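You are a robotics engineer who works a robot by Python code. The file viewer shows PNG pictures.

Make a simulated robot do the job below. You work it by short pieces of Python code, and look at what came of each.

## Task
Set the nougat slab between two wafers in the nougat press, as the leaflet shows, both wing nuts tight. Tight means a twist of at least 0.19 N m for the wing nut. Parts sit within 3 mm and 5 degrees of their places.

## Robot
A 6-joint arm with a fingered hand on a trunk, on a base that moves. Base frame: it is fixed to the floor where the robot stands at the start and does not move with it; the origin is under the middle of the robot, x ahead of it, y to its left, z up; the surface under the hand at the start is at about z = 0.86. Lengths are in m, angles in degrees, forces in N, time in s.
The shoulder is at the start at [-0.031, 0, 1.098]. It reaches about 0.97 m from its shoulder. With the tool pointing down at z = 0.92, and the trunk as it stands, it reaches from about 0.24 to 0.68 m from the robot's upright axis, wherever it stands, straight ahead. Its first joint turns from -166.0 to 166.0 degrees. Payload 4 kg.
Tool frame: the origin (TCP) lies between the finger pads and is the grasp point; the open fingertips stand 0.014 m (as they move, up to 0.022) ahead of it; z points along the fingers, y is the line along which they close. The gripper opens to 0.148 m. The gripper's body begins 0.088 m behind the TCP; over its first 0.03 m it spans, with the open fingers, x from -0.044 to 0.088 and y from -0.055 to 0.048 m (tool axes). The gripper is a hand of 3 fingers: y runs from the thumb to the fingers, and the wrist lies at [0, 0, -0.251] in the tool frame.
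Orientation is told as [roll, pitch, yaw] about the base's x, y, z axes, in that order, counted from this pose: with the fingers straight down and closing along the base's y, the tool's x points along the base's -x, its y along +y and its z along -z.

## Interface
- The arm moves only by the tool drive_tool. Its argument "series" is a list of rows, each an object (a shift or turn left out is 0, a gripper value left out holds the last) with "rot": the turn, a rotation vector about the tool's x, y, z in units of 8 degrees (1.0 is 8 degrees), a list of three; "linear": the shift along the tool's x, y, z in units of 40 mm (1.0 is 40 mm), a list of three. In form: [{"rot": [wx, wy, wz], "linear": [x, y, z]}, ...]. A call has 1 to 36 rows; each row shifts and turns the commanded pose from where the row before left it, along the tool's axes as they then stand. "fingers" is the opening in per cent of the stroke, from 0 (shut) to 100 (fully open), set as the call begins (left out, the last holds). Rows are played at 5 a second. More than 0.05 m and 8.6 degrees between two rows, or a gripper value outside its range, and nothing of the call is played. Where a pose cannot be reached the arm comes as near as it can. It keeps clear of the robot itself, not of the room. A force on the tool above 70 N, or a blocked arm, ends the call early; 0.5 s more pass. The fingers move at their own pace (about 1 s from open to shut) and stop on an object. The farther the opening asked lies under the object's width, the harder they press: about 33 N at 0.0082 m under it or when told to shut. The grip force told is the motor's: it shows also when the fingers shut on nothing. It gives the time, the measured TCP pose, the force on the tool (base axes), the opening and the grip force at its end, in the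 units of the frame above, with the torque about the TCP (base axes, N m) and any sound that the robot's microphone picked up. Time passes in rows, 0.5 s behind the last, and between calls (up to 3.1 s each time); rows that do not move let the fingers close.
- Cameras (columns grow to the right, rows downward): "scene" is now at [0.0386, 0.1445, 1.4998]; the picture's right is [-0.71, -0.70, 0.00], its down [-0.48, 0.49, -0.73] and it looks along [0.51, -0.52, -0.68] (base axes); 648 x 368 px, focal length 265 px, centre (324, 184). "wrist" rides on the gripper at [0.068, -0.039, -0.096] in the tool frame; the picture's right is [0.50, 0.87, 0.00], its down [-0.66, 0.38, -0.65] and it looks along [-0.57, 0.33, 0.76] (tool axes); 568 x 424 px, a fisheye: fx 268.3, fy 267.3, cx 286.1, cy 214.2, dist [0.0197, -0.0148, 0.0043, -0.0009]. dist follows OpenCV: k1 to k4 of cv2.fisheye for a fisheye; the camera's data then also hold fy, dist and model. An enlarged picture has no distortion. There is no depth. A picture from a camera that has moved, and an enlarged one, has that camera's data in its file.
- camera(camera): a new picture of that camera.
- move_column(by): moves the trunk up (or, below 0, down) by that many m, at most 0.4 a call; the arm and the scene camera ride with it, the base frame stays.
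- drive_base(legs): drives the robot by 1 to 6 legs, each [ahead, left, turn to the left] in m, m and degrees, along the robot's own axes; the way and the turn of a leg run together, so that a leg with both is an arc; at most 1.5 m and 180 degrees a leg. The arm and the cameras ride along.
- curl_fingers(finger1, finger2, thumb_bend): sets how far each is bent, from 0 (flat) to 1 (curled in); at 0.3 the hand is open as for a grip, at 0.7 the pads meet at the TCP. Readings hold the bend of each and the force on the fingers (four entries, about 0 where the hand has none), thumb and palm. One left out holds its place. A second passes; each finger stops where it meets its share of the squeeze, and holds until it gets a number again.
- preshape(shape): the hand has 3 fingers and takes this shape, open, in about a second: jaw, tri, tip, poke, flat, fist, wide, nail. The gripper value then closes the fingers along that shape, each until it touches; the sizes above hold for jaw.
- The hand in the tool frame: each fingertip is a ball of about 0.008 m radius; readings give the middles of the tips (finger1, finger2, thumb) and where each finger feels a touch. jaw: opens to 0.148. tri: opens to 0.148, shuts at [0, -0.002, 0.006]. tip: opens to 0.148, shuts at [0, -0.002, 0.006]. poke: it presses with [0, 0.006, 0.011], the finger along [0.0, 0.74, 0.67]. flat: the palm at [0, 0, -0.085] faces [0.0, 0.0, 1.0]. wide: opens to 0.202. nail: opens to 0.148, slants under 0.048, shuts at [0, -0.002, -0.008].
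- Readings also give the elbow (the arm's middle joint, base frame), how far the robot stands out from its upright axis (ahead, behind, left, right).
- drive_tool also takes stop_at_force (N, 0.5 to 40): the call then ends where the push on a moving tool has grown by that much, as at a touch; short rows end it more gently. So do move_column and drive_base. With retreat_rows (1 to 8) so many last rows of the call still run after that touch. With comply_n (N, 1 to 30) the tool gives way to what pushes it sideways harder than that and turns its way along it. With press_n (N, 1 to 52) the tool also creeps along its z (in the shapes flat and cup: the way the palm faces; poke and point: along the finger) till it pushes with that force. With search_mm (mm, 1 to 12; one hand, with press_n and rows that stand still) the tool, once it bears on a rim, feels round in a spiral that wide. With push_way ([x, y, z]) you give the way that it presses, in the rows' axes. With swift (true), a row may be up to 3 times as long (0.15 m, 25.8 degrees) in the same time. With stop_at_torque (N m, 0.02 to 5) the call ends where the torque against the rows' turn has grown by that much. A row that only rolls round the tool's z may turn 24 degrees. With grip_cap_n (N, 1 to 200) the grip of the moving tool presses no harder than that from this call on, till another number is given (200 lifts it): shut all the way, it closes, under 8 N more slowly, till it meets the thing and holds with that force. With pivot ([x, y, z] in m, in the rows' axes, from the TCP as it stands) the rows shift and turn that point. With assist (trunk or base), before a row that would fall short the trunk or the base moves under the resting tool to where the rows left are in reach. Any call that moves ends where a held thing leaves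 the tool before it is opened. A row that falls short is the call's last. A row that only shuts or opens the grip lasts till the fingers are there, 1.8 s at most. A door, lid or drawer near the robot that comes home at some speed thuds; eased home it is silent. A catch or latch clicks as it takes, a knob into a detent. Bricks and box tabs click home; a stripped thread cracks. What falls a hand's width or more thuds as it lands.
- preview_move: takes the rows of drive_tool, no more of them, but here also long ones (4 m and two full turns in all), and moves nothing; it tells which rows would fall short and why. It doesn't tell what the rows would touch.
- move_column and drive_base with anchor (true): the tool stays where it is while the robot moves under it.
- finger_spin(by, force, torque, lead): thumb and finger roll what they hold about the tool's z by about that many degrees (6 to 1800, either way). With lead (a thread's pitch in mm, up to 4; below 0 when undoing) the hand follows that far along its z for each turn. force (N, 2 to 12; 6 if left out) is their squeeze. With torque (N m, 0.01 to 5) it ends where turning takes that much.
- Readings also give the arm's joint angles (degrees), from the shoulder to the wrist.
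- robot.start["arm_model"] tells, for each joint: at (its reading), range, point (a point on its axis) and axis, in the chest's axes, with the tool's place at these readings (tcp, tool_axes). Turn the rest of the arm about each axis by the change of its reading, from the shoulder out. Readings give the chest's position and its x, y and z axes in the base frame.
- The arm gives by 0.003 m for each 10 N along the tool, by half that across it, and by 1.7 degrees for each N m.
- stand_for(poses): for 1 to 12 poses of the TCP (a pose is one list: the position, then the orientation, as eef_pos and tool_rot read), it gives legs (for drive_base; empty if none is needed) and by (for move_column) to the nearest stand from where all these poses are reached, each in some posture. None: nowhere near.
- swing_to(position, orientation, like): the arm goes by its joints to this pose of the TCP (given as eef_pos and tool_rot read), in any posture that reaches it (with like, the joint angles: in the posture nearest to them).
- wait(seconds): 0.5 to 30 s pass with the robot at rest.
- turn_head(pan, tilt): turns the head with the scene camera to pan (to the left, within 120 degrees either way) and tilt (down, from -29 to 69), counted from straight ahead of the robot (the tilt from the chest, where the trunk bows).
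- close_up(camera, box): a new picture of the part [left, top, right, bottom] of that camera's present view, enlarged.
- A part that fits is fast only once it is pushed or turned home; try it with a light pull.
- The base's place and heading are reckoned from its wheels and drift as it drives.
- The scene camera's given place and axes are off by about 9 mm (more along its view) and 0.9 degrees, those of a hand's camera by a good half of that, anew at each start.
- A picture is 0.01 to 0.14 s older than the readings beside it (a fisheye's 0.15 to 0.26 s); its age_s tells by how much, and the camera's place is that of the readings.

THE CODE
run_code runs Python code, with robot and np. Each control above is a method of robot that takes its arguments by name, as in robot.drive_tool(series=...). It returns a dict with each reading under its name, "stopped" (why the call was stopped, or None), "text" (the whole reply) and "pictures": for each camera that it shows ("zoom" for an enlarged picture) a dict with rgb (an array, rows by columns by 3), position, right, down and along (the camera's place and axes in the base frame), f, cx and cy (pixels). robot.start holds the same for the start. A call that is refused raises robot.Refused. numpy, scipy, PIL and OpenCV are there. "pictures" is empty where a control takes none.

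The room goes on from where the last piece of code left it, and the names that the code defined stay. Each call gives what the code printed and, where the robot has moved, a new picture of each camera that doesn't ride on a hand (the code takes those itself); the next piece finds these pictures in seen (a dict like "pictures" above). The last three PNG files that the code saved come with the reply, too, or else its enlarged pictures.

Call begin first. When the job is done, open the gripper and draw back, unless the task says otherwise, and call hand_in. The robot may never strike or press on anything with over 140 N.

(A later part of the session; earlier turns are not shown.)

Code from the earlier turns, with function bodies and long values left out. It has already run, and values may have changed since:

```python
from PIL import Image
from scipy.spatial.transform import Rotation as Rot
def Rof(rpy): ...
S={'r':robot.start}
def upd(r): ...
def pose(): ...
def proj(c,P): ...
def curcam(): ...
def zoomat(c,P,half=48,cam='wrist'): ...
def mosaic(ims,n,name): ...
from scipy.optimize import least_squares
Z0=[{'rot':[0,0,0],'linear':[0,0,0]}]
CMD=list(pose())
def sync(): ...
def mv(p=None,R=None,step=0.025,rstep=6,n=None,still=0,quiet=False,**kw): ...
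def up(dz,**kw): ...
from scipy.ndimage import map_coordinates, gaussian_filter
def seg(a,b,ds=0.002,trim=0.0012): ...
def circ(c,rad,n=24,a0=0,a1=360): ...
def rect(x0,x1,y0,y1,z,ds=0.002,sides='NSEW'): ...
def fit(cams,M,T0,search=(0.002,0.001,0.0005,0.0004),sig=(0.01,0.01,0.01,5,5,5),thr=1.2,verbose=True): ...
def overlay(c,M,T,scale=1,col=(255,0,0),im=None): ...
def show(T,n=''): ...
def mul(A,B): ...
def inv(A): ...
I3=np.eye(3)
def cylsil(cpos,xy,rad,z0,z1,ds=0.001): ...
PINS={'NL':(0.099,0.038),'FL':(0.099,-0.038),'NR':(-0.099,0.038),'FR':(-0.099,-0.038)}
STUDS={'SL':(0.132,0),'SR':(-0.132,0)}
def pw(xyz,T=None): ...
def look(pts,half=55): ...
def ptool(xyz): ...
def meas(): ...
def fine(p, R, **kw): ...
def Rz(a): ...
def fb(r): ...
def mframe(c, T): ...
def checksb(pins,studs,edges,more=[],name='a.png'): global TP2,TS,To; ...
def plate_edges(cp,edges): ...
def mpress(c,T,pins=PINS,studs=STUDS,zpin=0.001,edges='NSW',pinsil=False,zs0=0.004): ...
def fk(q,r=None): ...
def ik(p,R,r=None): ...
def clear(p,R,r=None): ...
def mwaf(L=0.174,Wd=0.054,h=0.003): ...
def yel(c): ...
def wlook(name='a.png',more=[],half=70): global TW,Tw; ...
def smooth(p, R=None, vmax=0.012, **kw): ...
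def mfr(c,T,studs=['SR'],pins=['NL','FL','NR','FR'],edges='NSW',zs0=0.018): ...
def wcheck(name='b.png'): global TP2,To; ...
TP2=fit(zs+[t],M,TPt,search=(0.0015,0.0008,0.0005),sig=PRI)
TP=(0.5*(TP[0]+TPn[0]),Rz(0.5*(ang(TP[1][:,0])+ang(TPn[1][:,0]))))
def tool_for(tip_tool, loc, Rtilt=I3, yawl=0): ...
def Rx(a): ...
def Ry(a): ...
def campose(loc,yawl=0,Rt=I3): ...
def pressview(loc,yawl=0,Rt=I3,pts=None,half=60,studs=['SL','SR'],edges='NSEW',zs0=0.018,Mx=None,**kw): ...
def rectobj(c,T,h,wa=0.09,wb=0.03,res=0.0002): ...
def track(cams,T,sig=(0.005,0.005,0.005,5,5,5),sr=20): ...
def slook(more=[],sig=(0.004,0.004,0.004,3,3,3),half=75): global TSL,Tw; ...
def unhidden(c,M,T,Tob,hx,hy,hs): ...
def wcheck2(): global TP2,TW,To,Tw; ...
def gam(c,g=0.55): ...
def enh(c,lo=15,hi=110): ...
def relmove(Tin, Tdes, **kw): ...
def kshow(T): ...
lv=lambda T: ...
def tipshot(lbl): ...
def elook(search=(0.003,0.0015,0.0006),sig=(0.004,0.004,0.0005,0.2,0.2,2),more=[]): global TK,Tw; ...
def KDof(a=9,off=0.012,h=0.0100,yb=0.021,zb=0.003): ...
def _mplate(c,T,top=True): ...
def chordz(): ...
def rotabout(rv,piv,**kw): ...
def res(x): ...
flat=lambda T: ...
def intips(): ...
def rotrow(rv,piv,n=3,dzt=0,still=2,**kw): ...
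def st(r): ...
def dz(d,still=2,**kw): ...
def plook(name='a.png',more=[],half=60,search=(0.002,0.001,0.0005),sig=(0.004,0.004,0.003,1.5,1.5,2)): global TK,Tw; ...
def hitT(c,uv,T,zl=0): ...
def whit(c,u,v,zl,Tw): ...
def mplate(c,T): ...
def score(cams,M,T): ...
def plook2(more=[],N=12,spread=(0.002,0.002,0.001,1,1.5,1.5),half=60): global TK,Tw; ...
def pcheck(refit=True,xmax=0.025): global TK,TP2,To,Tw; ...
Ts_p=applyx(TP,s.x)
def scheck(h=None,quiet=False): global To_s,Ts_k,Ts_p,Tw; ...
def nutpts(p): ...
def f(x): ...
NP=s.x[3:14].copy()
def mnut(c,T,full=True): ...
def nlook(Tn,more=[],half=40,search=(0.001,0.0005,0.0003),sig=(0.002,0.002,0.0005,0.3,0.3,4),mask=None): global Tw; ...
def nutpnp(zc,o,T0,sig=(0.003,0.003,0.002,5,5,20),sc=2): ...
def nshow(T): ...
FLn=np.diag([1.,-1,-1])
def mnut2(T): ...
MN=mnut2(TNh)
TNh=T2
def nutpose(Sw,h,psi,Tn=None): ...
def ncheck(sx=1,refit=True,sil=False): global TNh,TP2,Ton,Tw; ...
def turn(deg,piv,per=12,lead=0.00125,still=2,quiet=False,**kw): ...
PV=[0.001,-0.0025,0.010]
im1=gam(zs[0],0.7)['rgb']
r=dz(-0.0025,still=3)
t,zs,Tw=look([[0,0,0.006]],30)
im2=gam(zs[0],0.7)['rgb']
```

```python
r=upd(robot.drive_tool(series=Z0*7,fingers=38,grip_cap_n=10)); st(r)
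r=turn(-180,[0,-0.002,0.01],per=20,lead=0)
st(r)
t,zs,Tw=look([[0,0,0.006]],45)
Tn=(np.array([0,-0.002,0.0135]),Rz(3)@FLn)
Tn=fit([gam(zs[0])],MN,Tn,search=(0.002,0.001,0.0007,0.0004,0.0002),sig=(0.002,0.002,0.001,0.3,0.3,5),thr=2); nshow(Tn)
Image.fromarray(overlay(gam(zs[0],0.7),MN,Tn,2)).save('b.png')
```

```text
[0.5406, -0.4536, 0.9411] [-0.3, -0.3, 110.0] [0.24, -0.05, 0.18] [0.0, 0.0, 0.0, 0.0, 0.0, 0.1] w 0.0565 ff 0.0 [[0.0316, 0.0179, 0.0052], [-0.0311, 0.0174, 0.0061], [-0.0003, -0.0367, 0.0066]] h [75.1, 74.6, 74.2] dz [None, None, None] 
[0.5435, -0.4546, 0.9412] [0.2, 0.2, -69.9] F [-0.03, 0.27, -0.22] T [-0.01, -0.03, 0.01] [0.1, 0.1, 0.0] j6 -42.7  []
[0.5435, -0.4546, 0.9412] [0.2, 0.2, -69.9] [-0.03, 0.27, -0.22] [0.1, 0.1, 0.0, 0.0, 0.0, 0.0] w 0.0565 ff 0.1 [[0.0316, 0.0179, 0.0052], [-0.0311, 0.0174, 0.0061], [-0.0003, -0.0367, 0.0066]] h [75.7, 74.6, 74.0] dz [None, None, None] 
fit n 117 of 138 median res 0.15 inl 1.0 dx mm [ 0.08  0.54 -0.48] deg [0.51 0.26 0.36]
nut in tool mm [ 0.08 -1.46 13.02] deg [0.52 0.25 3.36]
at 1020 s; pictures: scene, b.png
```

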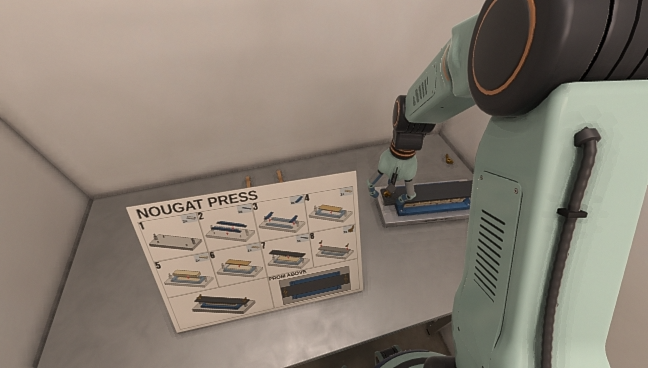

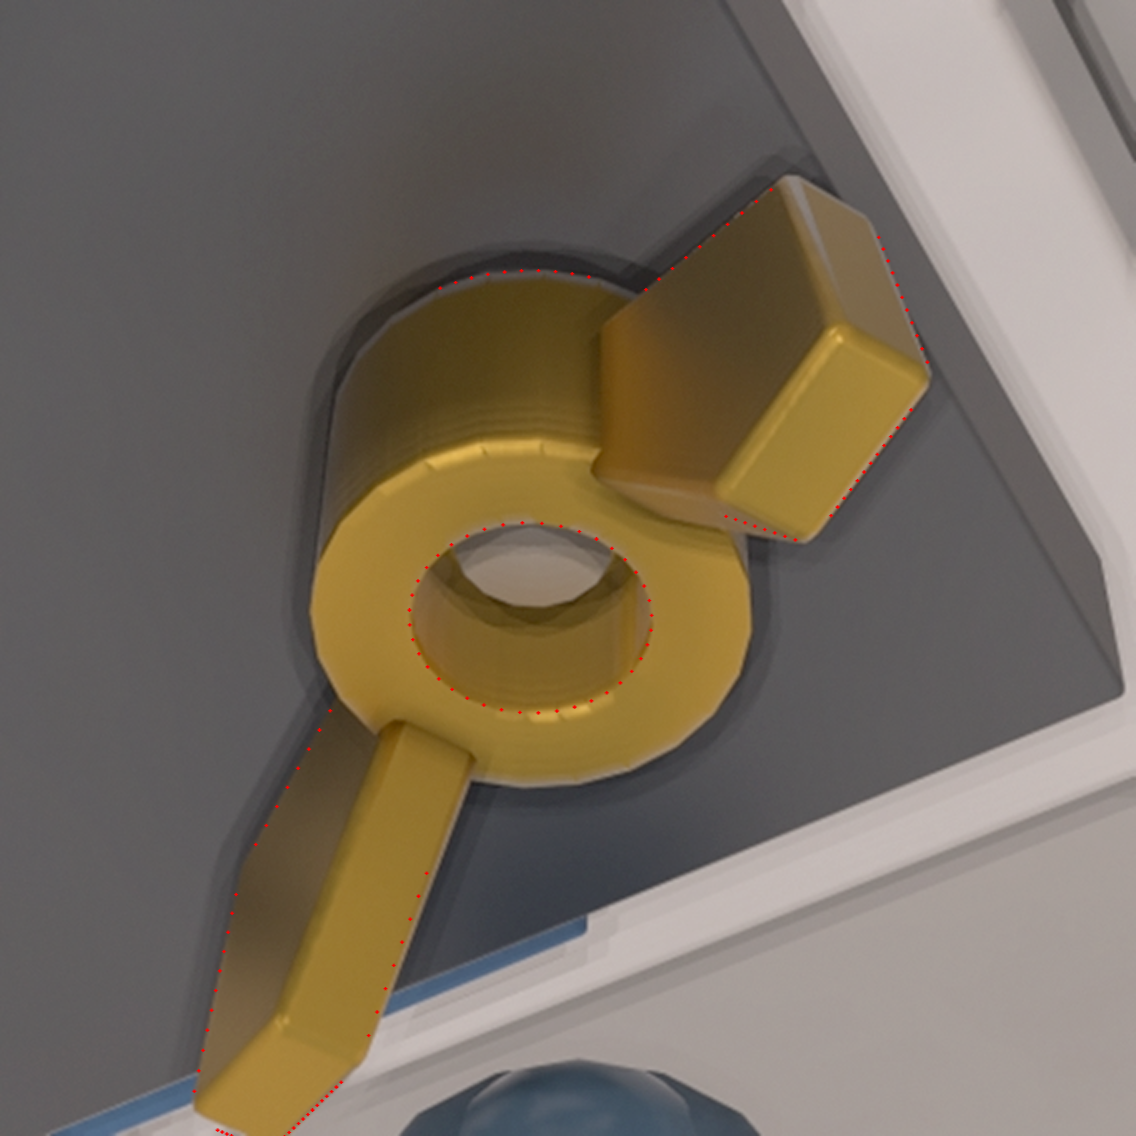

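```python
def nmeas(Tn0,save=True):
    global Tw
    t,zs,Tw=look([[0,-0.001,0.008]],48); z=gam(zs[0]); best=None
    for a in (0,-6,6,-14,14):
        T=fit([z],MN,(Tn0[0],Rz(a)@Tn0[1]),search=(0.002,0.001,0.0007,0.0004,0.0002),sig=(0.002,0.002,0.001,0.3,0.3,5),thr=2,verbose=False); sc=score([z],MN,T)
        if best is None or sc>best[0]: best=(sc,T)
    T=best[1]
    cp=T[1].T@(z['position']-T[0]); a0=np.arctan2(cp[1],cp[0])+np.pi
    C=circ([0,0,0],0.003,80); a=np.arctan2(C[:,1],C[:,0]); C=C[np.cos(a-a0)>0.6]
    g=gaussian_filter(np.asarray(zs[0]['rgb']).astype('float32'),(1,1,0))[:,:,2]
    hs=np.arange(0.003,0.0115,0.00005); sc_=[]
    for h in hs:
        f=lambda k:map_coordinates(g,(proj(z,T[0]+(C[:,:3]*k+[0,0,h])@T[1].T)[:,::-1]-0.5).T,order=1).mean()
        sc_.append(f(0.95)-f(1.05))
    h=hs[np.argmax(sc_)]
    yaw=Rot.from_matrix(T[1]@FLn.T).as_rotvec(degrees=True)[2]
    print('   nut in tool',(T[0]*1000).round(1),'yaw',yaw.round(1),'score',round(best[0],1),'stud top in nut mm',round(h*1000,2))
    if save: Image.fromarray(overlay(gam(zs[0],0.7),np.vstack([MN,C+[0,0,h,0,0,0]]),T)).save('b.png')
    return T,yaw,h
Tn,yw,h=nmeas(Tn)
ZH=CMD[0][2]
def stroke(Tn,yw,zoff=0,deg=180,tq=0.12,cap=8,chunk=60):
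    # centre on the nut, grip, turn, let go, wind back
    d=Tn[0]-[0.0005,-0.002,0]; d[2]=0
    p=CMD[0]+CMD[1]@d*0.8; p[2]=ZH+zoff
    mv(p,CMD[1]@Rz(yw-2),still=1,quiet=True)
    r=upd(robot.drive_tool(series=Z0*9,fingers=0,grip_cap_n=cap)); print('grip F',r['mean force'],r['finger forces'],r['width'])
    done=0; y0=S['r']['joint angles'][-1]
    while done<deg-1:
        r=turn(min(chunk,deg-done),[0.0005,-0.002,0.01],stop_at_torque=tq); done+=chunk
        if r['stopped'] or abs(r['torque'][2])>tq: return r,False
    return r,True
def release(back=180):
    r=upd(robot.drive_tool(series=Z0*7,fingers=38,grip_cap_n=10))
    if back: r=turn(-back,[0.0005,-0.002,0.01],per=20,lead=0,quiet=True)
for k in range(3):
    r,ok=stroke(Tn,yw,-0.0005)
    if not ok: break
    release()
    Tn,yw,h=nmeas((Tn[0],Rz(2)@FLn))
```

```text
nut in tool [ 0.1 -1.5 13. ] yaw 3.3 score 32.8 stud top in nut mm 6.15
grip F [0.43, 0.87, 0.06] [8.6, 6.8, 0.0, 0.1, 7.5, 0.0] 0.0116
[0.5437, -0.455, 0.9393] [0.1, 0.3, -131.6] F [3.77, 1.6, 0.04] T [-0.02, 0.0, 0.04] [8.5, 7.9, 7.3] j6 18.9  []
[0.5436, -0.4576, 0.9406] [-0.1, 0.4, 168.3] F [6.03, -1.69, 0.26] T [-0.03, -0.03, 0.0] [8.5, 7.6, 8.5] j6 78.8  []
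[0.5413, -0.4574, 0.9406] [-0.3, 0.2, 108.4] F [2.2, -5.57, -0.14] T [-0.01, -0.04, 0.0] [8.0, 7.3, 9.4] j6 139.4  []
   nut in tool [ 0.5 -2.4 12.3] yaw -2.8 score 32.1 stud top in nut mm 6.7
grip F [0.75, 0.63, 0.0] [7.9, 7.4, 0.0, 0.0, 6.4, 0.0] 0.0129
[0.5448, -0.4551, 0.9394] [0.3, 0.3, -126.8] F [4.37, 1.2, 0.14] T [0.03, -0.04, 0.02] [9.1, 7.9, 6.4] j6 14.2  []
[0.5428, -0.4571, 0.9398] [0.0, -0.1, 173.3] F [4.93, -1.63, -0.02] T [0.0, -0.05, 0.0] [7.8, 7.0, 7.6] j6 74.3  []
[0.5401, -0.4561, 0.9399] [-0.4, 0.1, 113.1] F [3.11, -4.31, 0.05] T [-0.03, -0.01, -0.02] [6.3, 6.3, 8.7] j6 134.0  []
   nut in tool [ 1.1 -1.5 13.5] yaw -5.9 score 34.1 stud top in nut mm 7.25
grip F [0.61, 0.48, 0.29] [7.1, 8.0, 0.0, 0.1, 6.3, 0.1] 0.013
[0.5454, -0.4546, 0.9433] [0.2, 0.3, -118.6] F [4.7, 0.37, 0.1] T [0.0, -0.03, 0.0] [7.9, 8.7, 4.7] j6 6.1  []
[0.5422, -0.4562, 0.9435] [0.1, 0.5, -178.6] F [4.43, -1.51, 1.01] T [0.02, -0.05, 0.0] [7.0, 7.4, 7.2] j6 65.8  []
[0.5401, -0.4571, 0.9428] [-0.2, 0.3, 121.5] F [1.57, -5.42, 0.17] T [-0.02, -0.01, 0.0] [6.9, 6.1, 8.0] j6 126.2  []
   nut in tool [ 0.8 -2.6 14. ] yaw -11.3 score 34.9 stud top in nut mm 7.75
at 1062 s; pictures: scene, b.png
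```

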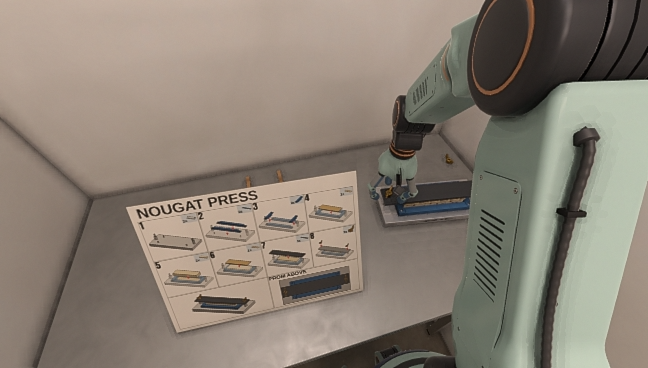

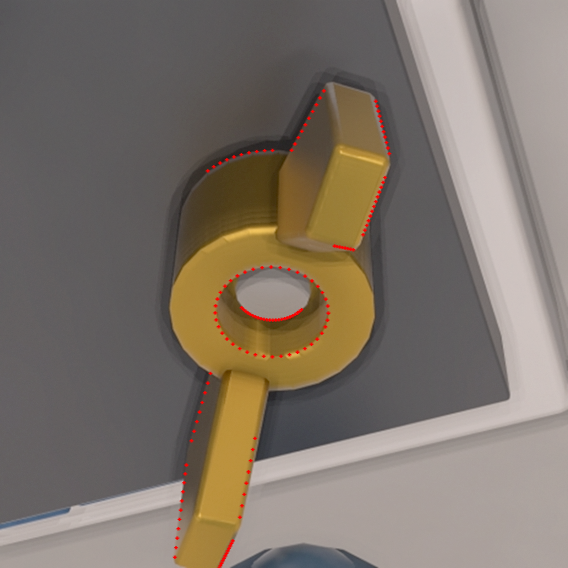

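```python
print(S['r']['eef_pos'],CMD[0],ZH,S['r']['chest position'],S['r']['joint angles'])
t,zs,Tw=look([[0,-0.001,0.008]],48); show(Tw)
def pressfit(sx,t,Tw,zs=[]):
    TPt=mul(inv(Tw),TP)
    M=np.vstack([mpress(t,TPt,['NL','FL'] if sx>0 else ['NR','FR'],[],edges='NSE' if sx>0 else 'NSW')])
    M=M[unhidden(t,M,TPt,mul(TPt,(np.array([0,0,0.030]),I3)),0.149,0.030,[0,0.010])&(M[:,0]*sx>0.04)]
    return M,TPt
M,TPt=pressfit(1,t,Tw)
print('stud top in tool by kinematics',(pw([0.132,0,0.0498],TPt)*1000).round(1),' by nut',(pw([0,0,h],Tn)*1000).round(1))
Mp2=np.vstack([M,rect(-0.147,0.147,-0.0267,0.0267,0.040,0.002)])
Image.fromarray(overlay(gam(t,0.8),Mp2,TPt,2)).save('a.png')
c=robot.camera(camera='scene')['pictures']['scene']
z=gam(zoomat(c,pw([0.125,0,0.045],Ts_p),26,'scene'),0.7); Image.fromarray(overlay(z,np.vstack([circ([*PINS['NL'],0.015],0.0014,16),seg([0.1492,-0.06,-0.0006],[0.1492,0.06,-0.0006],0.003)]),Ts_p,2)).save('c.png')
```

```text
[0.5452, -0.4519, 0.9414] [ 0.54418763 -0.45215868  0.94020218] 0.9413271839785957 [0.0749, -0.3078, 1.1247] [19.5, 20.9, 0.0, 111.7, 4.8, 40.0, -54.1]
 [ 544.92 -452.08  941.43] [ 1.7959e+02 -1.7000e-01  1.2140e+02]
stud top in tool by kinematics [-1.3 -2.   8.4]  by nut [ 0.8 -2.5  6.2]
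at 1062 s; pictures: a.png, c.png
```

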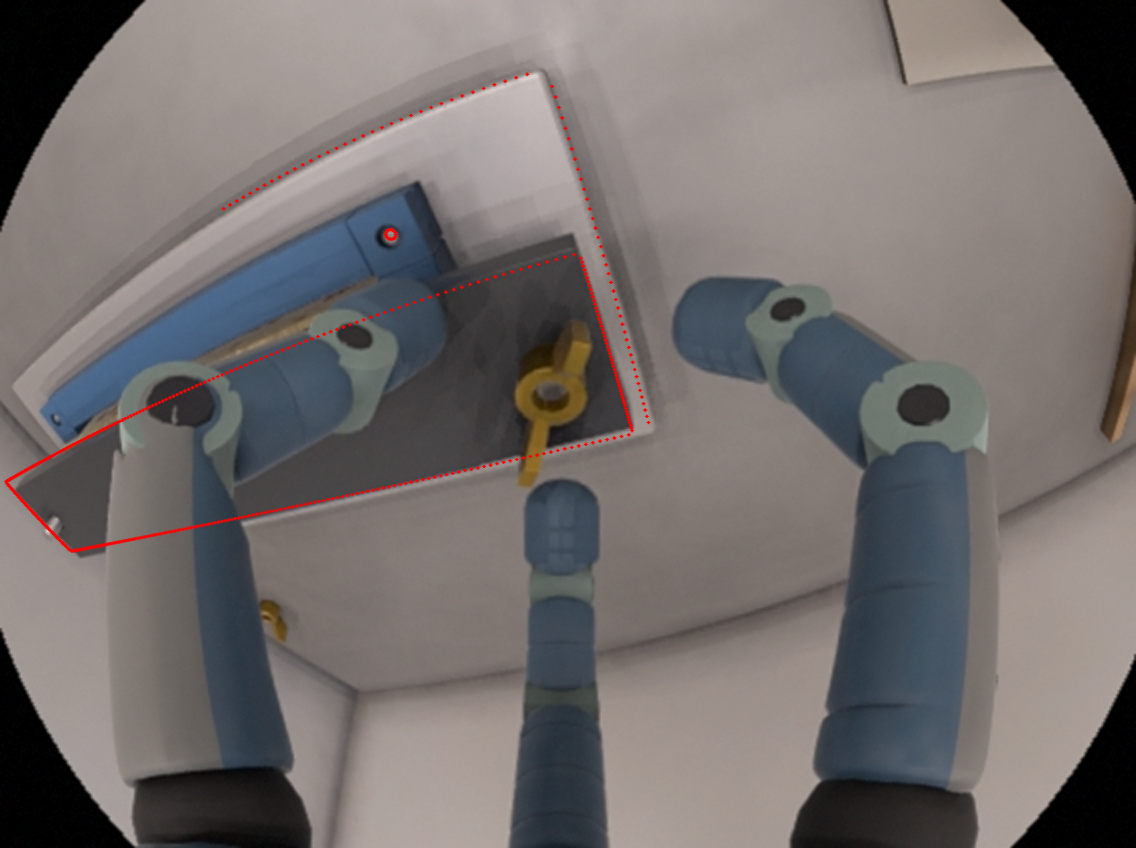

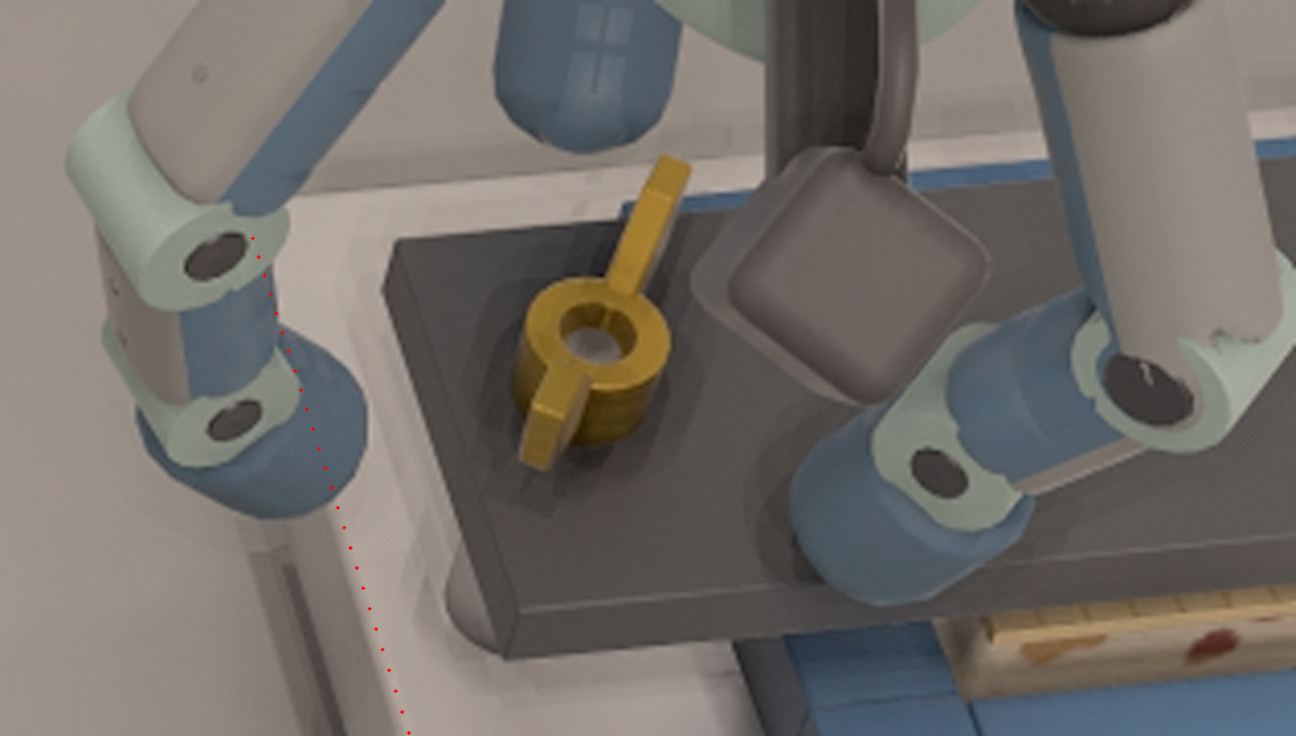

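```python
PV=[-0.0004,-0.0023,0.01]
def stroke(Tn,yw,zoff=0,deg=180,tq=0.12,cap=8,chunk=60):
    d=Tn[0]-[0.0008,-0.002,0]; d[2]=0
    p=CMD[0]+CMD[1]@d*0.6; p[2]=ZH+zoff
    mv(p,CMD[1]@Rz(yw+3),still=1,quiet=True)
    r=upd(robot.drive_tool(series=Z0*9,fingers=0,grip_cap_n=cap)); print('grip F',r['mean force'],r['finger forces'],r['width'],'T',r['torque'])
    done=0
    while done<deg-1:
        r=turn(min(chunk,deg-done),PV,stop_at_torque=tq); done+=chunk
        if r['stopped'] or abs(r['torque'][2])>tq: return r,False
    return r,True
def release(back=180):
    r=upd(robot.drive_tool(series=Z0*7,fingers=38,grip_cap_n=10))
    if back: r=turn(-back,PV,per=20,lead=0,quiet=True)
for k in range(5):
    r,ok=stroke(Tn,yw,-0.0005,tq=0.10)
    if not ok: break
    release()
    Tn,yw,h=nmeas((Tn[0],Rz(-7)@FLn))
print(r['text'])
t,zs,Tw=look([[0,0,0.006]],50); Image.fromarray(gam(zs[0],0.7)['rgb']).save('a.png')
```

```text
grip F [-0.84, 0.8, -0.04] [5.9, 2.1, 0.0, 0.1, 5.3, 0.0] 0.017 T [-0.02, 0.05, -0.03]
[0.5455, -0.4535, 0.9417] [0.3, 0.5, -110.4] F [0.63, 5.38, 0.07] T [0.03, 0.03, 0.03] [6.4, 2.2, 7.1] j6 -2.6  []
[0.5447, -0.4564, 0.9421] [-0.2, 0.5, -170.2] F [5.23, 2.78, 0.2] T [0.03, -0.03, -0.02] [5.2, 1.9, 6.7] j6 56.8  []
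[0.5425, -0.4569, 0.9425] [-0.5, 0.3, 129.6] F [4.42, -1.77, -0.11] T [0.0, -0.02, -0.02] [5.4, 2.0, 6.4] j6 117.3  []
   nut in tool [ 1.4 -2.  15.2] yaw -2.1 score 33.6 stud top in nut mm 8.4
grip F [0.53, -1.18, 0.13] [0.5, 7.0, 0.0, 0.1, 6.4, 0.0] 0.0174 T [0.0, 0.0, 0.02]
[0.5449, -0.4547, 0.944] [0.0, 0.2, -111.3] F [-0.19, -0.59, 0.71] T [0.02, 0.04, 0.02] [0.1, 4.7, 5.0] j6 -1.3  []
[0.5426, -0.4567, 0.9431] [-0.4, 0.1, -171.4] F [-1.08, -0.01, 0.27] T [0.04, 0.01, 0.01] [0.0, 4.4, 4.1] j6 58.2  []
[0.5396, -0.455, 0.9433] [-0.2, -0.3, 128.8] F [0.8, 1.77, 0.63] T [0.03, 0.0, -0.03] [0.0, 4.1, 4.0] j6 118.3  []
   nut in tool [ 0.5 -2.1 17.5] yaw -1.9 score 33.3 stud top in nut mm 9.0
grip F [0.92, 0.23, 1.1] [2.7, 4.2, 0.0, 0.0, 2.8, 0.1] 0.011 T [0.02, -0.01, 0.03]
[0.5447, -0.4554, 0.9452] [0.4, 0.1, -112.2] F [3.86, 1.12, 4.61] T [0.03, -0.02, 0.01] [7.7, 6.5, 5.9] j6 -0.1  []
[0.5427, -0.457, 0.9453] [-0.2, 0.3, -172.4] F [2.05, 0.03, 2.09] T [0.01, -0.02, 0.02] [6.5, 5.7, 6.8] j6 59.3  []
[0.5406, -0.4565, 0.9441] [-0.2, -0.2, 127.4] F [1.25, -1.37, 3.74] T [0.01, -0.02, 0.03] [5.8, 5.7, 9.2] j6 119.6  []
   nut in tool [ 0.6 -2.3 18.8] yaw -11.1 score 33.2 stud top in nut mm 9.55
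grip F [0.87, 0.48, 1.3] [6.8, 7.4, 0.0, 0.0, 5.5, 0.0] 0.0081 T [0.02, -0.03, 0.02]
[0.5447, -0.4557, 0.9455] [0.2, 0.2, -104.2] F [3.27, 0.66, 4.92] T [0.05, 0.01, 0.03] [9.1, 5.7, 5.6] j6 -8.5  []
[0.5428, -0.4576, 0.9454] [-0.2, 0.5, -164.0] F [0.67, -0.48, 2.8] T [0.03, -0.01, 0.08] [6.4, 7.5, 7.1] j6 50.6  []
[0.5401, -0.4556, 0.9461] [-0.1, -0.4, 136.3] F [-3.26, 0.33, 6.36] T [0.03, 0.02, 0.18] [0.0, 0.1, 10.4] j6 110.7 stopped in row 7: the torque grew by the amount asked; the commanded pose is now the measured one []
time_s: 1112.5
eef_pos: [0.5401, -0.4556, 0.9461]
tool_rot: [-0.1, -0.4, 136.3]
ft_force: [-3.1, 1.1, 0.9]
mean force: [-3.26, 0.33, 6.36]
torque: [0.03, 0.02, 0.18]
width: 0.0081
finger_force: 8.1
shape: tip
bend: [0.7, 0.73, 0.67]
finger forces: [0.0, 0.1, 0.0, 0.0, 10.4, 0.0]
fingertips: [[0.01, 0.0008, 0.005], [0.0006, 0.0083, 0.0024], [0.0005, -0.0107, 0.0052]]
touch: [-, -, [0.0044, -0.0116, 0.0105]]
joint angles: [20.1, 20.4, 0.0, 111.7, 4.5, 41.0, 110.7]
elbow: [0.3055, -0.3652, 1.4337]
joints allow a turn about the tool's z of: [60.0, -280.0]
trunk travel left (down, up): [-0.271, 0.046]
robot x, y, heading: [0.1319, -0.3101, 0.0]
stands out: [0.515, 0.281, 0.354, 0.26]
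chest position: [0.0747, -0.3076, 1.1256]
chest axes: [[0.9906, 0.0059, -0.1366], [-0.006, 1.0, -0.0001], [0.1366, 0.0009, 0.9906]]
head pan, tilt: [-19.9, 50.0]
stopped in row 7: the torque grew by the amount asked; the commanded pose is now the measured one
at 1113 s; pictures: scene, b.png, a.png
```

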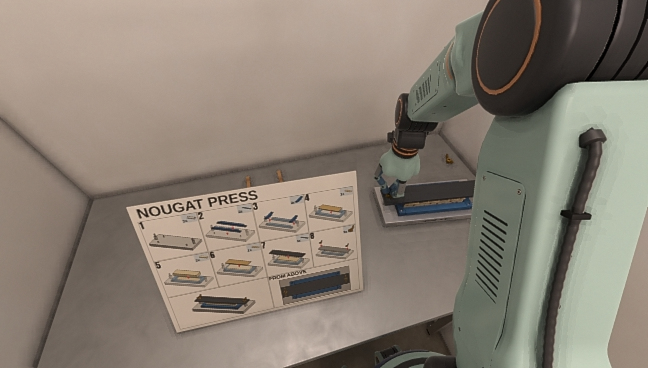

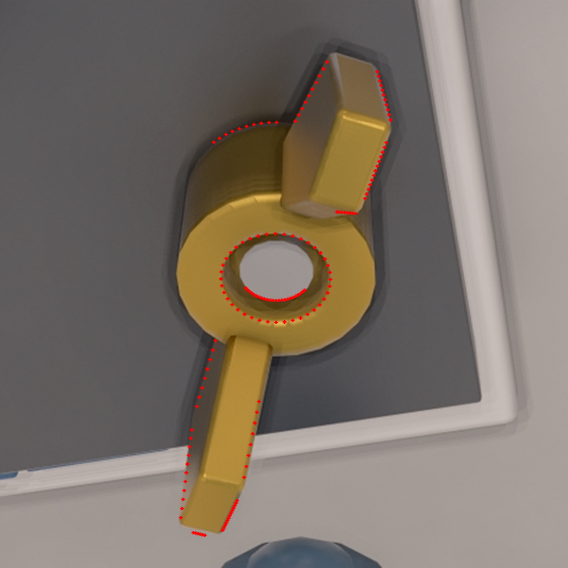

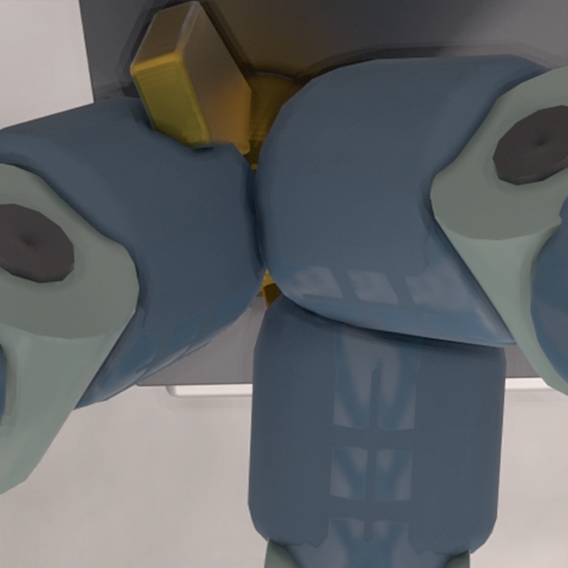

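```python
r=turn(-8,PV,lead=0)
r=upd(robot.drive_tool(series=Z0*8,fingers=38,grip_cap_n=10)); st(r)
Tn,yw,h=nmeas((np.array([0,-0.002,0.021]),Rz(-35)@FLn))
t=curcam(); Image.fromarray(gam(t,0.8)['rgb']).resize((1136,848)).save('a.png')
```

```text
[0.5418, -0.457, 0.9459] [-0.1, -0.4, 144.2] F [-0.54, -0.66, 2.51] T [-0.01, 0.0, 0.03] [0.0, 0.1, 10.6] j6 102.7  []
[0.5404, -0.4576, 0.945] [-0.1, -0.4, 144.2] [0.13, -0.41, 0.56] [0.0, 0.0, 0.1, 0.1, 0.1, 0.1] w 0.0565 ff 0.0 [[0.0306, 0.018, 0.0059], [-0.0311, 0.0179, 0.0059], [-0.0003, -0.0364, 0.0058]] h [78.4, 78.8, 78.8] dz [None, None, None] 
   nut in tool [-1.1 -2.7 22.6] yaw -51.7 score 21.0 stud top in nut mm 8.8
at 1116 s; pictures: scene, b.png, a.png
```

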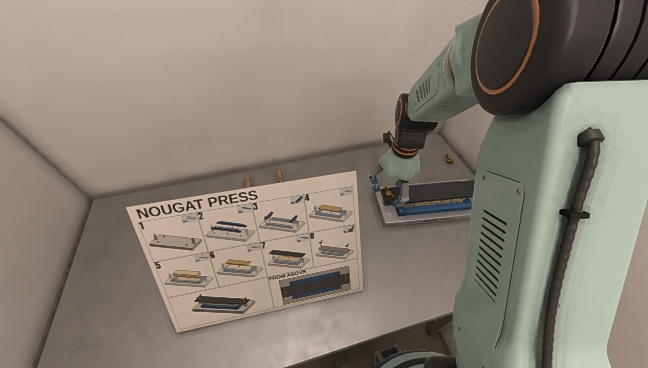

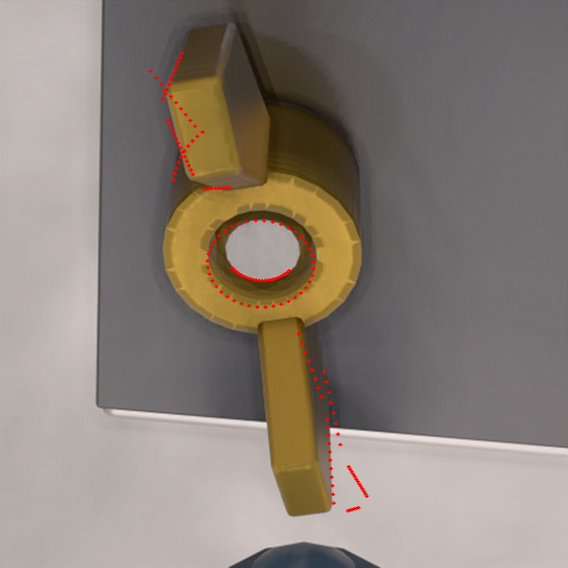

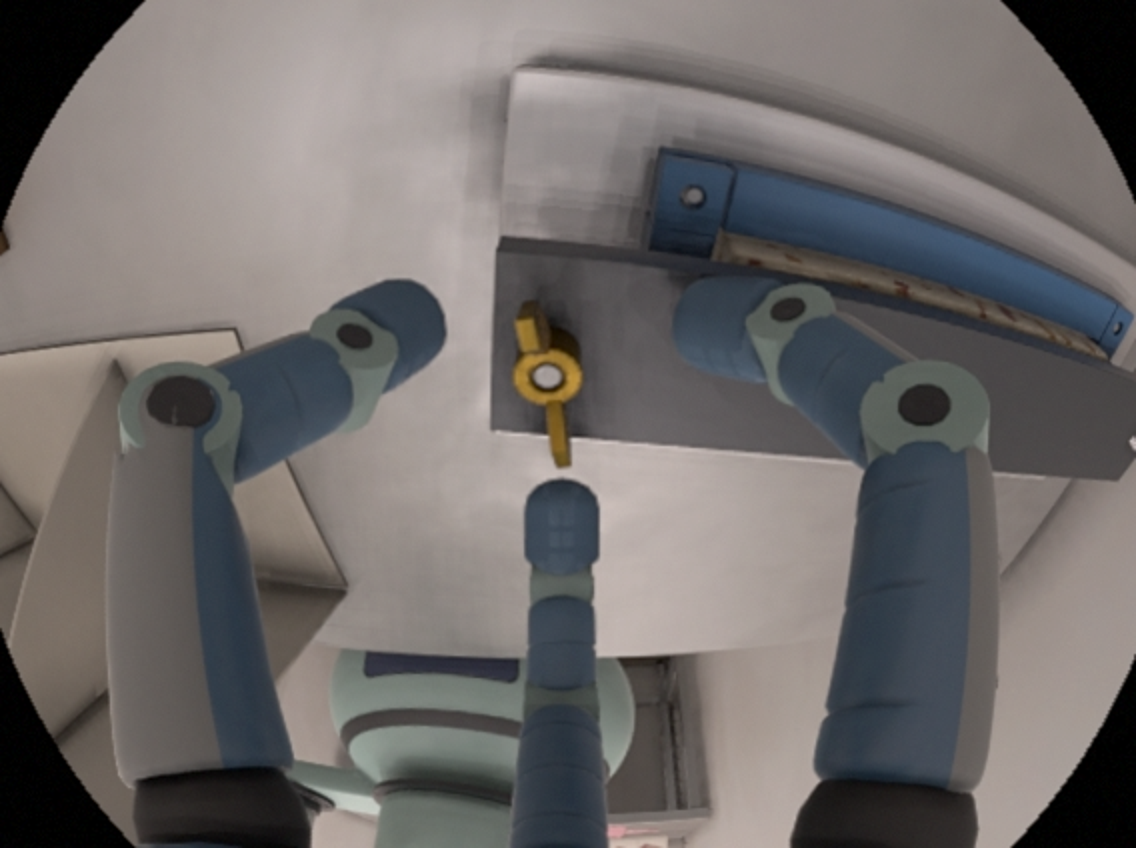

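```python
sync(); up(0.06,quiet=True)
print(clear([0.62,-0.68,0.95],Rof([0,0,180])), clear([0.645,-0.75,0.877],Rof([0,0,180])))
mv([0.60,-0.62,1.0],[0,0,180],quiet=True)
mv([0.635,-0.68,0.945],[0,0,180],still=3); print(S['r']['joint angles'])
t,zs,Tw=look([mul(inv(pose()),(np.array([0.645,-0.752,0.868]),I3))[0]],45)
Image.fromarray(gam(t,0.8)['rgb']).resize((1136,848)).save('a.png'); Image.fromarray(gam(zs[0],0.8)['rgb']).resize((1136,1136),Image.LANCZOS).save('b.png')
```

```text
{'q': array([37., 44.,  0., 68.,  5., 62., 51.]), 'cost': np.float64(0.0), 'fore': np.float64(0.298), 'upper': np.float64(0.272), 'hand': np.float64(0.391), 'elbow': array([ 0.367, -0.48 ,  1.33 ])} {'q': array([40., 63.,  0., 43.,  5., 68., 49.]), 'cost': np.float64(0.0), 'fore': np.float64(0.275), 'upper': np.float64(0.248), 'hand': np.float64(0.465), 'elbow': array([ 0.391, -0.531,  1.22 ])}
t 1120.2 pos [0.6346, -0.6795, 0.9443] rot [0.0, 0.1, 179.7] F [0.3, 0.6, 0.8] T [0.02, -0.03, 0.01] w 0.0567 ff 0.0 stop None
   err [-0.4  0.5 -0.7] [-0.  -0.1 -0.3] {'mean force': [0.33, -0.36, 0.0]}
[36.3, 46.5, 0.0, 63.8, 5.2, 63.4, 52.2]
at 1120 s; pictures: scene, a.png, b.png
```

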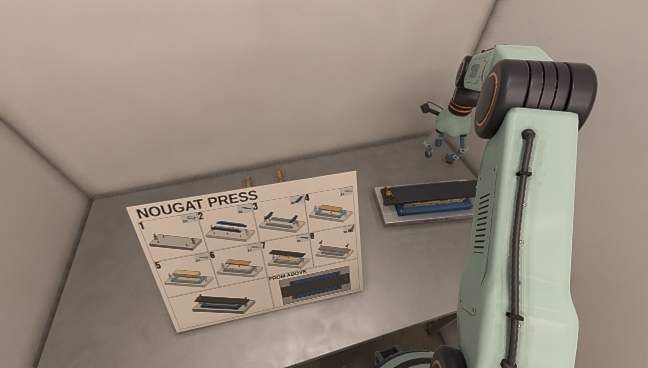

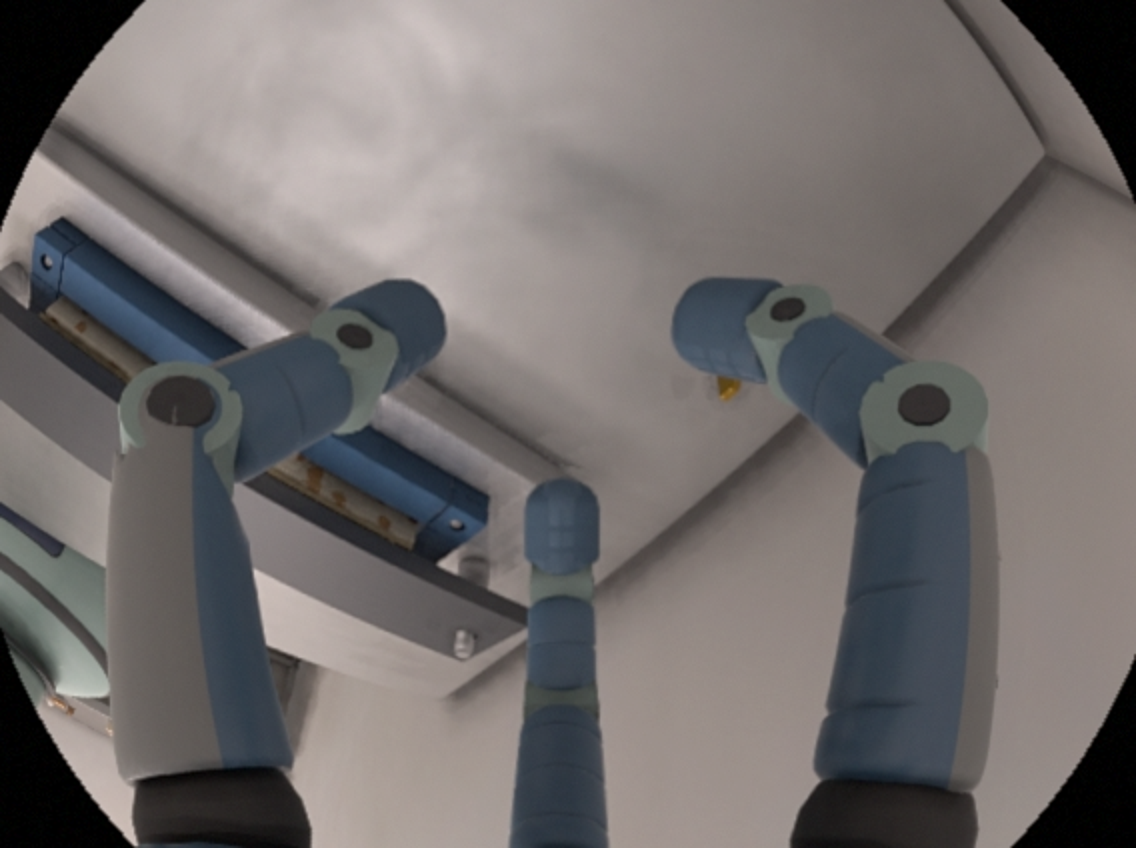

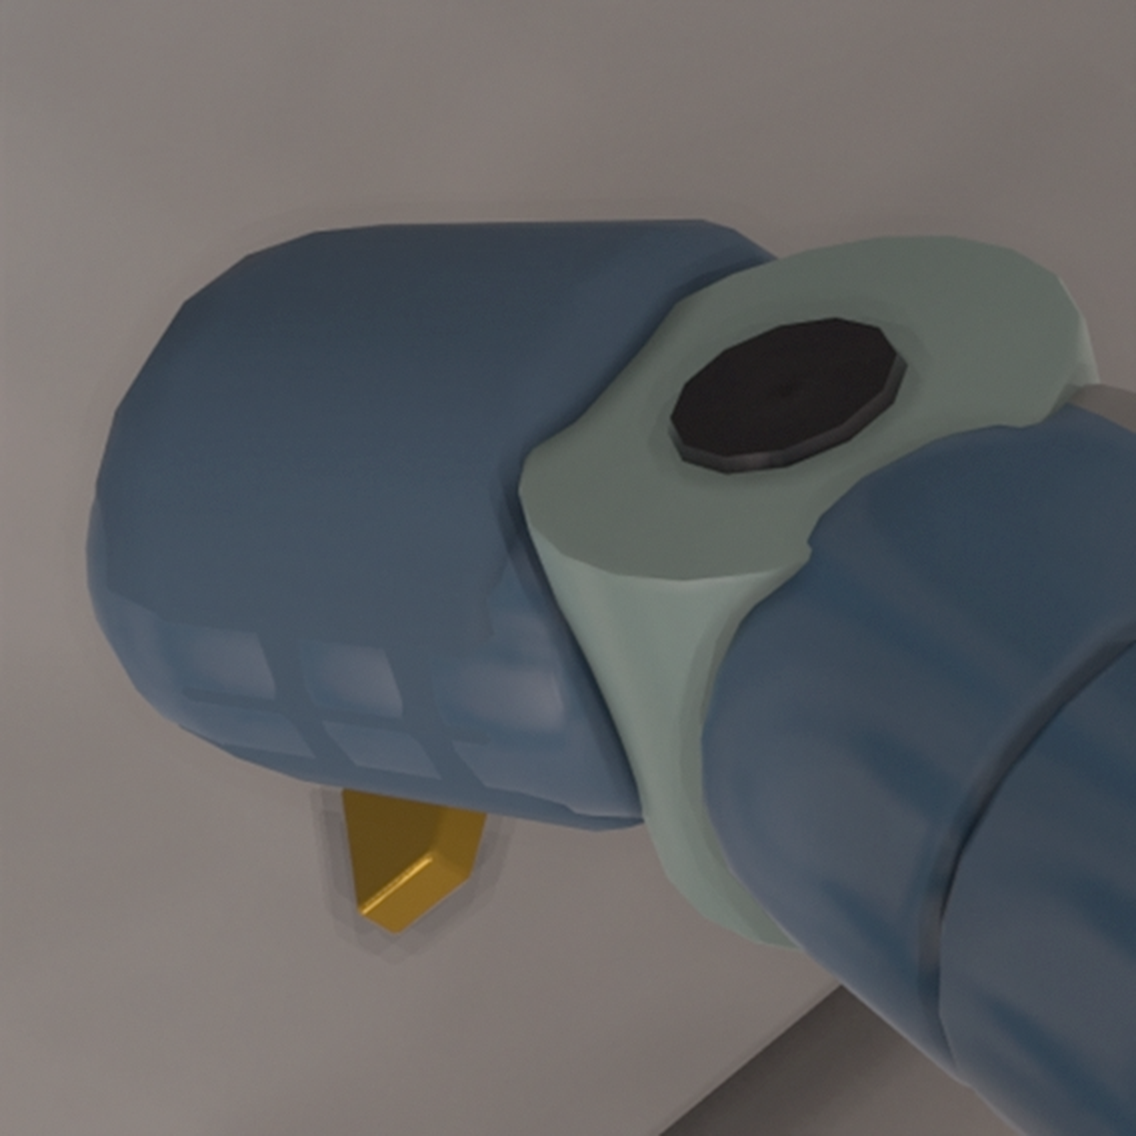

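```python
for uv in [(1045,153),(885,331),(797,415),(600,587),(446,697),(946,0)]: print(whit(t,uv[0]/2,uv[1]/2,0.8608,Tw).round(4))
tA,TwA=t,Tw
mv([0.615,-0.715,0.925],[0,0,180],still=3)
t,zs,Tw=look([mul(inv(pose()),(np.array([0.645,-0.752,0.868]),I3))[0]],45)
Image.fromarray(gam(t,0.8)['rgb']).resize((1136,848)).save('a.png'); Image.fromarray(gam(zs[0],0.8)['rgb']).resize((1136,1136),Image.LANCZOS).save('b.png')
```

```text
[ 0.7895 -0.8111  0.8608]
[ 0.6814 -0.8055  0.8608]
[ 0.6274 -0.8021  0.8608]
[ 0.4724 -0.7955  0.8608]
[ 0.2407 -0.7793  0.8608]
[ 0.7954 -0.7341  0.8608]
t 1121.3 pos [0.6152, -0.7133, 0.926] rot [0.0, 0.1, 179.7] F [-0.1, -0.1, 0.3] T [-0.01, -0.01, 0.02] w 0.0567 ff 0.1 stop None
   err [0.2 1.7 1. ] [-0.  -0.1 -0.3] {'mean force': [-0.33, -0.21, -0.13]}
at 1121 s; pictures: scene, a.png, b.png
```

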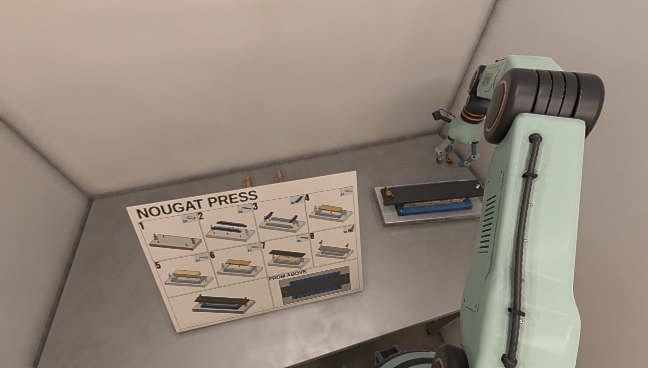

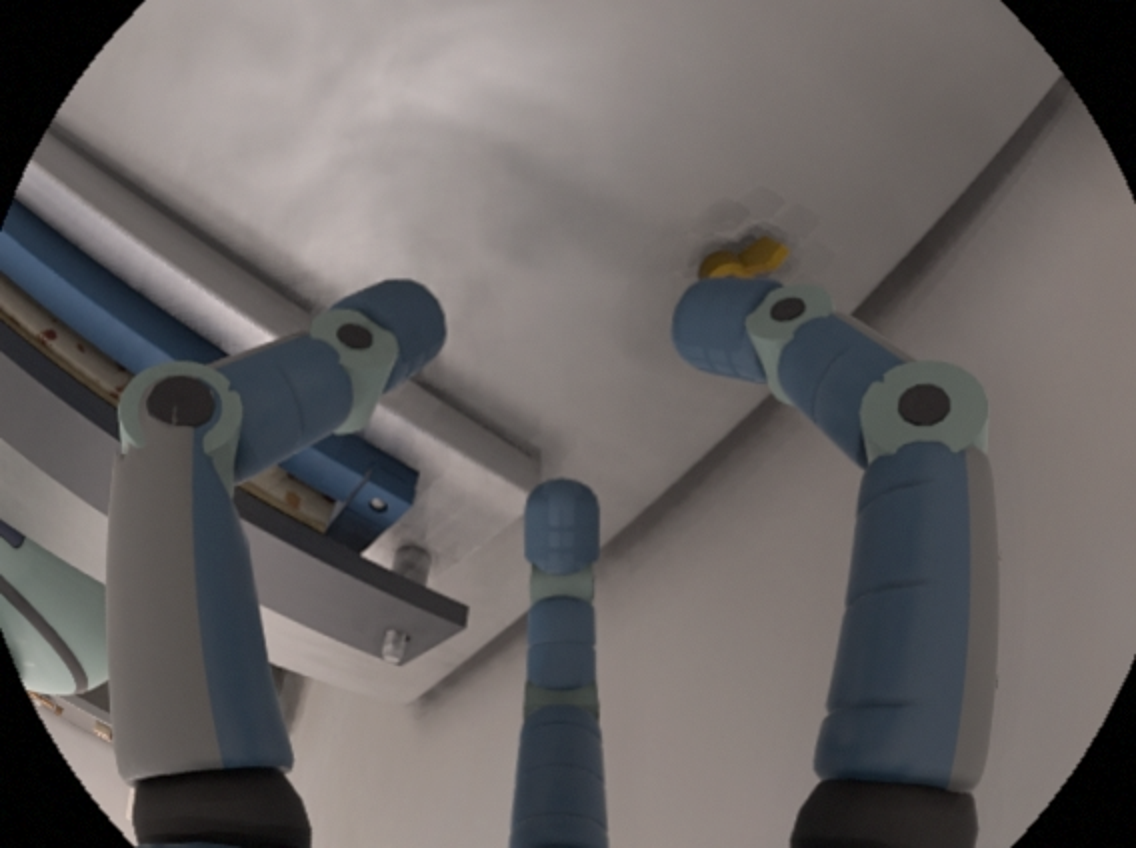

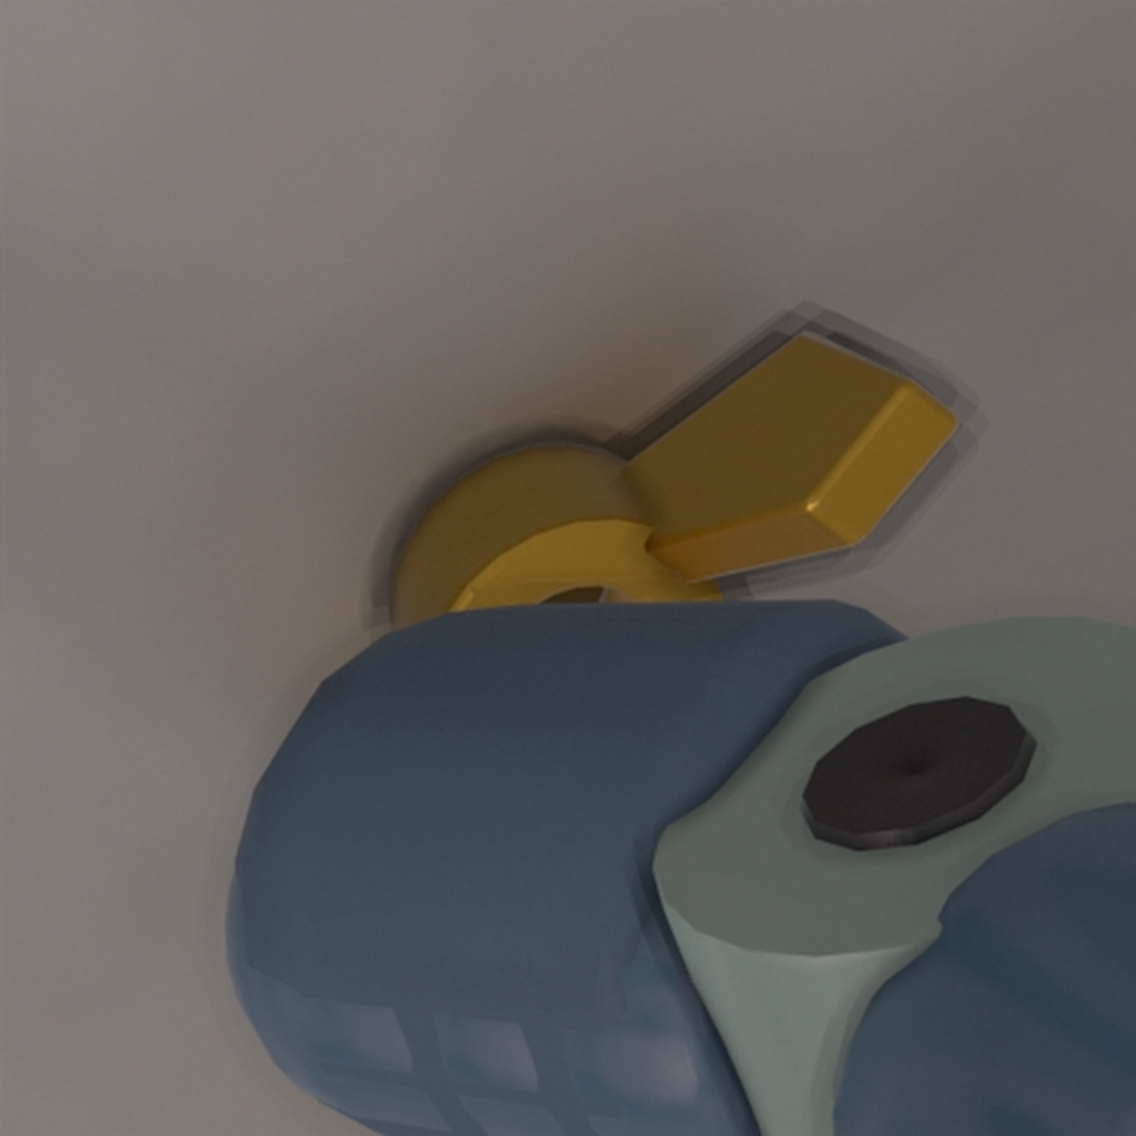

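```python
z=zs[0]
P=nutpts(NP)
obsA=dict(Ron=(906,386),Rof=(958,422),Rin=(808,508),Rif=(852,545),Rb=(803,333),Rr=(622,466))
def f(x):
    T=mul(inv(Tw),(np.r_[x[:2],0.8608],Rz(x[2]))); return np.concatenate([proj(z,pw(P[k],T))[0]-np.array(uv)/2 for k,uv in obsA.items()])
s=least_squares(f,[0.645,-0.75,0],x_scale=[0.001,0.001,1]); print(s.x,s.fun.round(1)); TN2=(np.r_[s.x[:2],0.8608],Rz(s.x[2]))
zc=look([mul(inv(pose()),(np.array([0.79,-0.81,0.9]),I3))[0]],60)
mv([0.60,-0.66,1.0],[0,0,180],quiet=True); mv([0.58,-0.66,1.0],[0,0,-90],quiet=True); mv([0.58,-0.68,0.99],[0,0,-30],still=3)
tB,zsB,TwB=look([mul(inv(pose()),(np.array([0.79,-0.81,0.9]),I3))[0]],60)
Image.fromarray(gam(tB,0.8)['rgb']).resize((1136,848)).save('a.png')
print(S['r']['joint angles'])
```

```text
[ 0.6457247  -0.75488639 -4.2466502 ] [ 1.1 -0.7 -1.4  1.  -0.3 -1.5  1.2 -1.2  0.1  0.7 -0.8  1.9]
t 1129.0 pos [0.5803, -0.6792, 0.9894] rot [-0.2, -0.1, -30.1] F [-0.5, -0.5, 0.3] T [-0.01, 0.0, -0.01] w 0.0567 ff 0.1 stop None
   err [ 0.3  0.8 -0.6] [-0.22  0.01 -0.1 ] {'mean force': [-0.28, 0.08, -0.06]}
[39.7, 36.3, 0.0, 76.0, 5.6, 61.6, -101.5]
at 1129 s; pictures: scene, a.png
```

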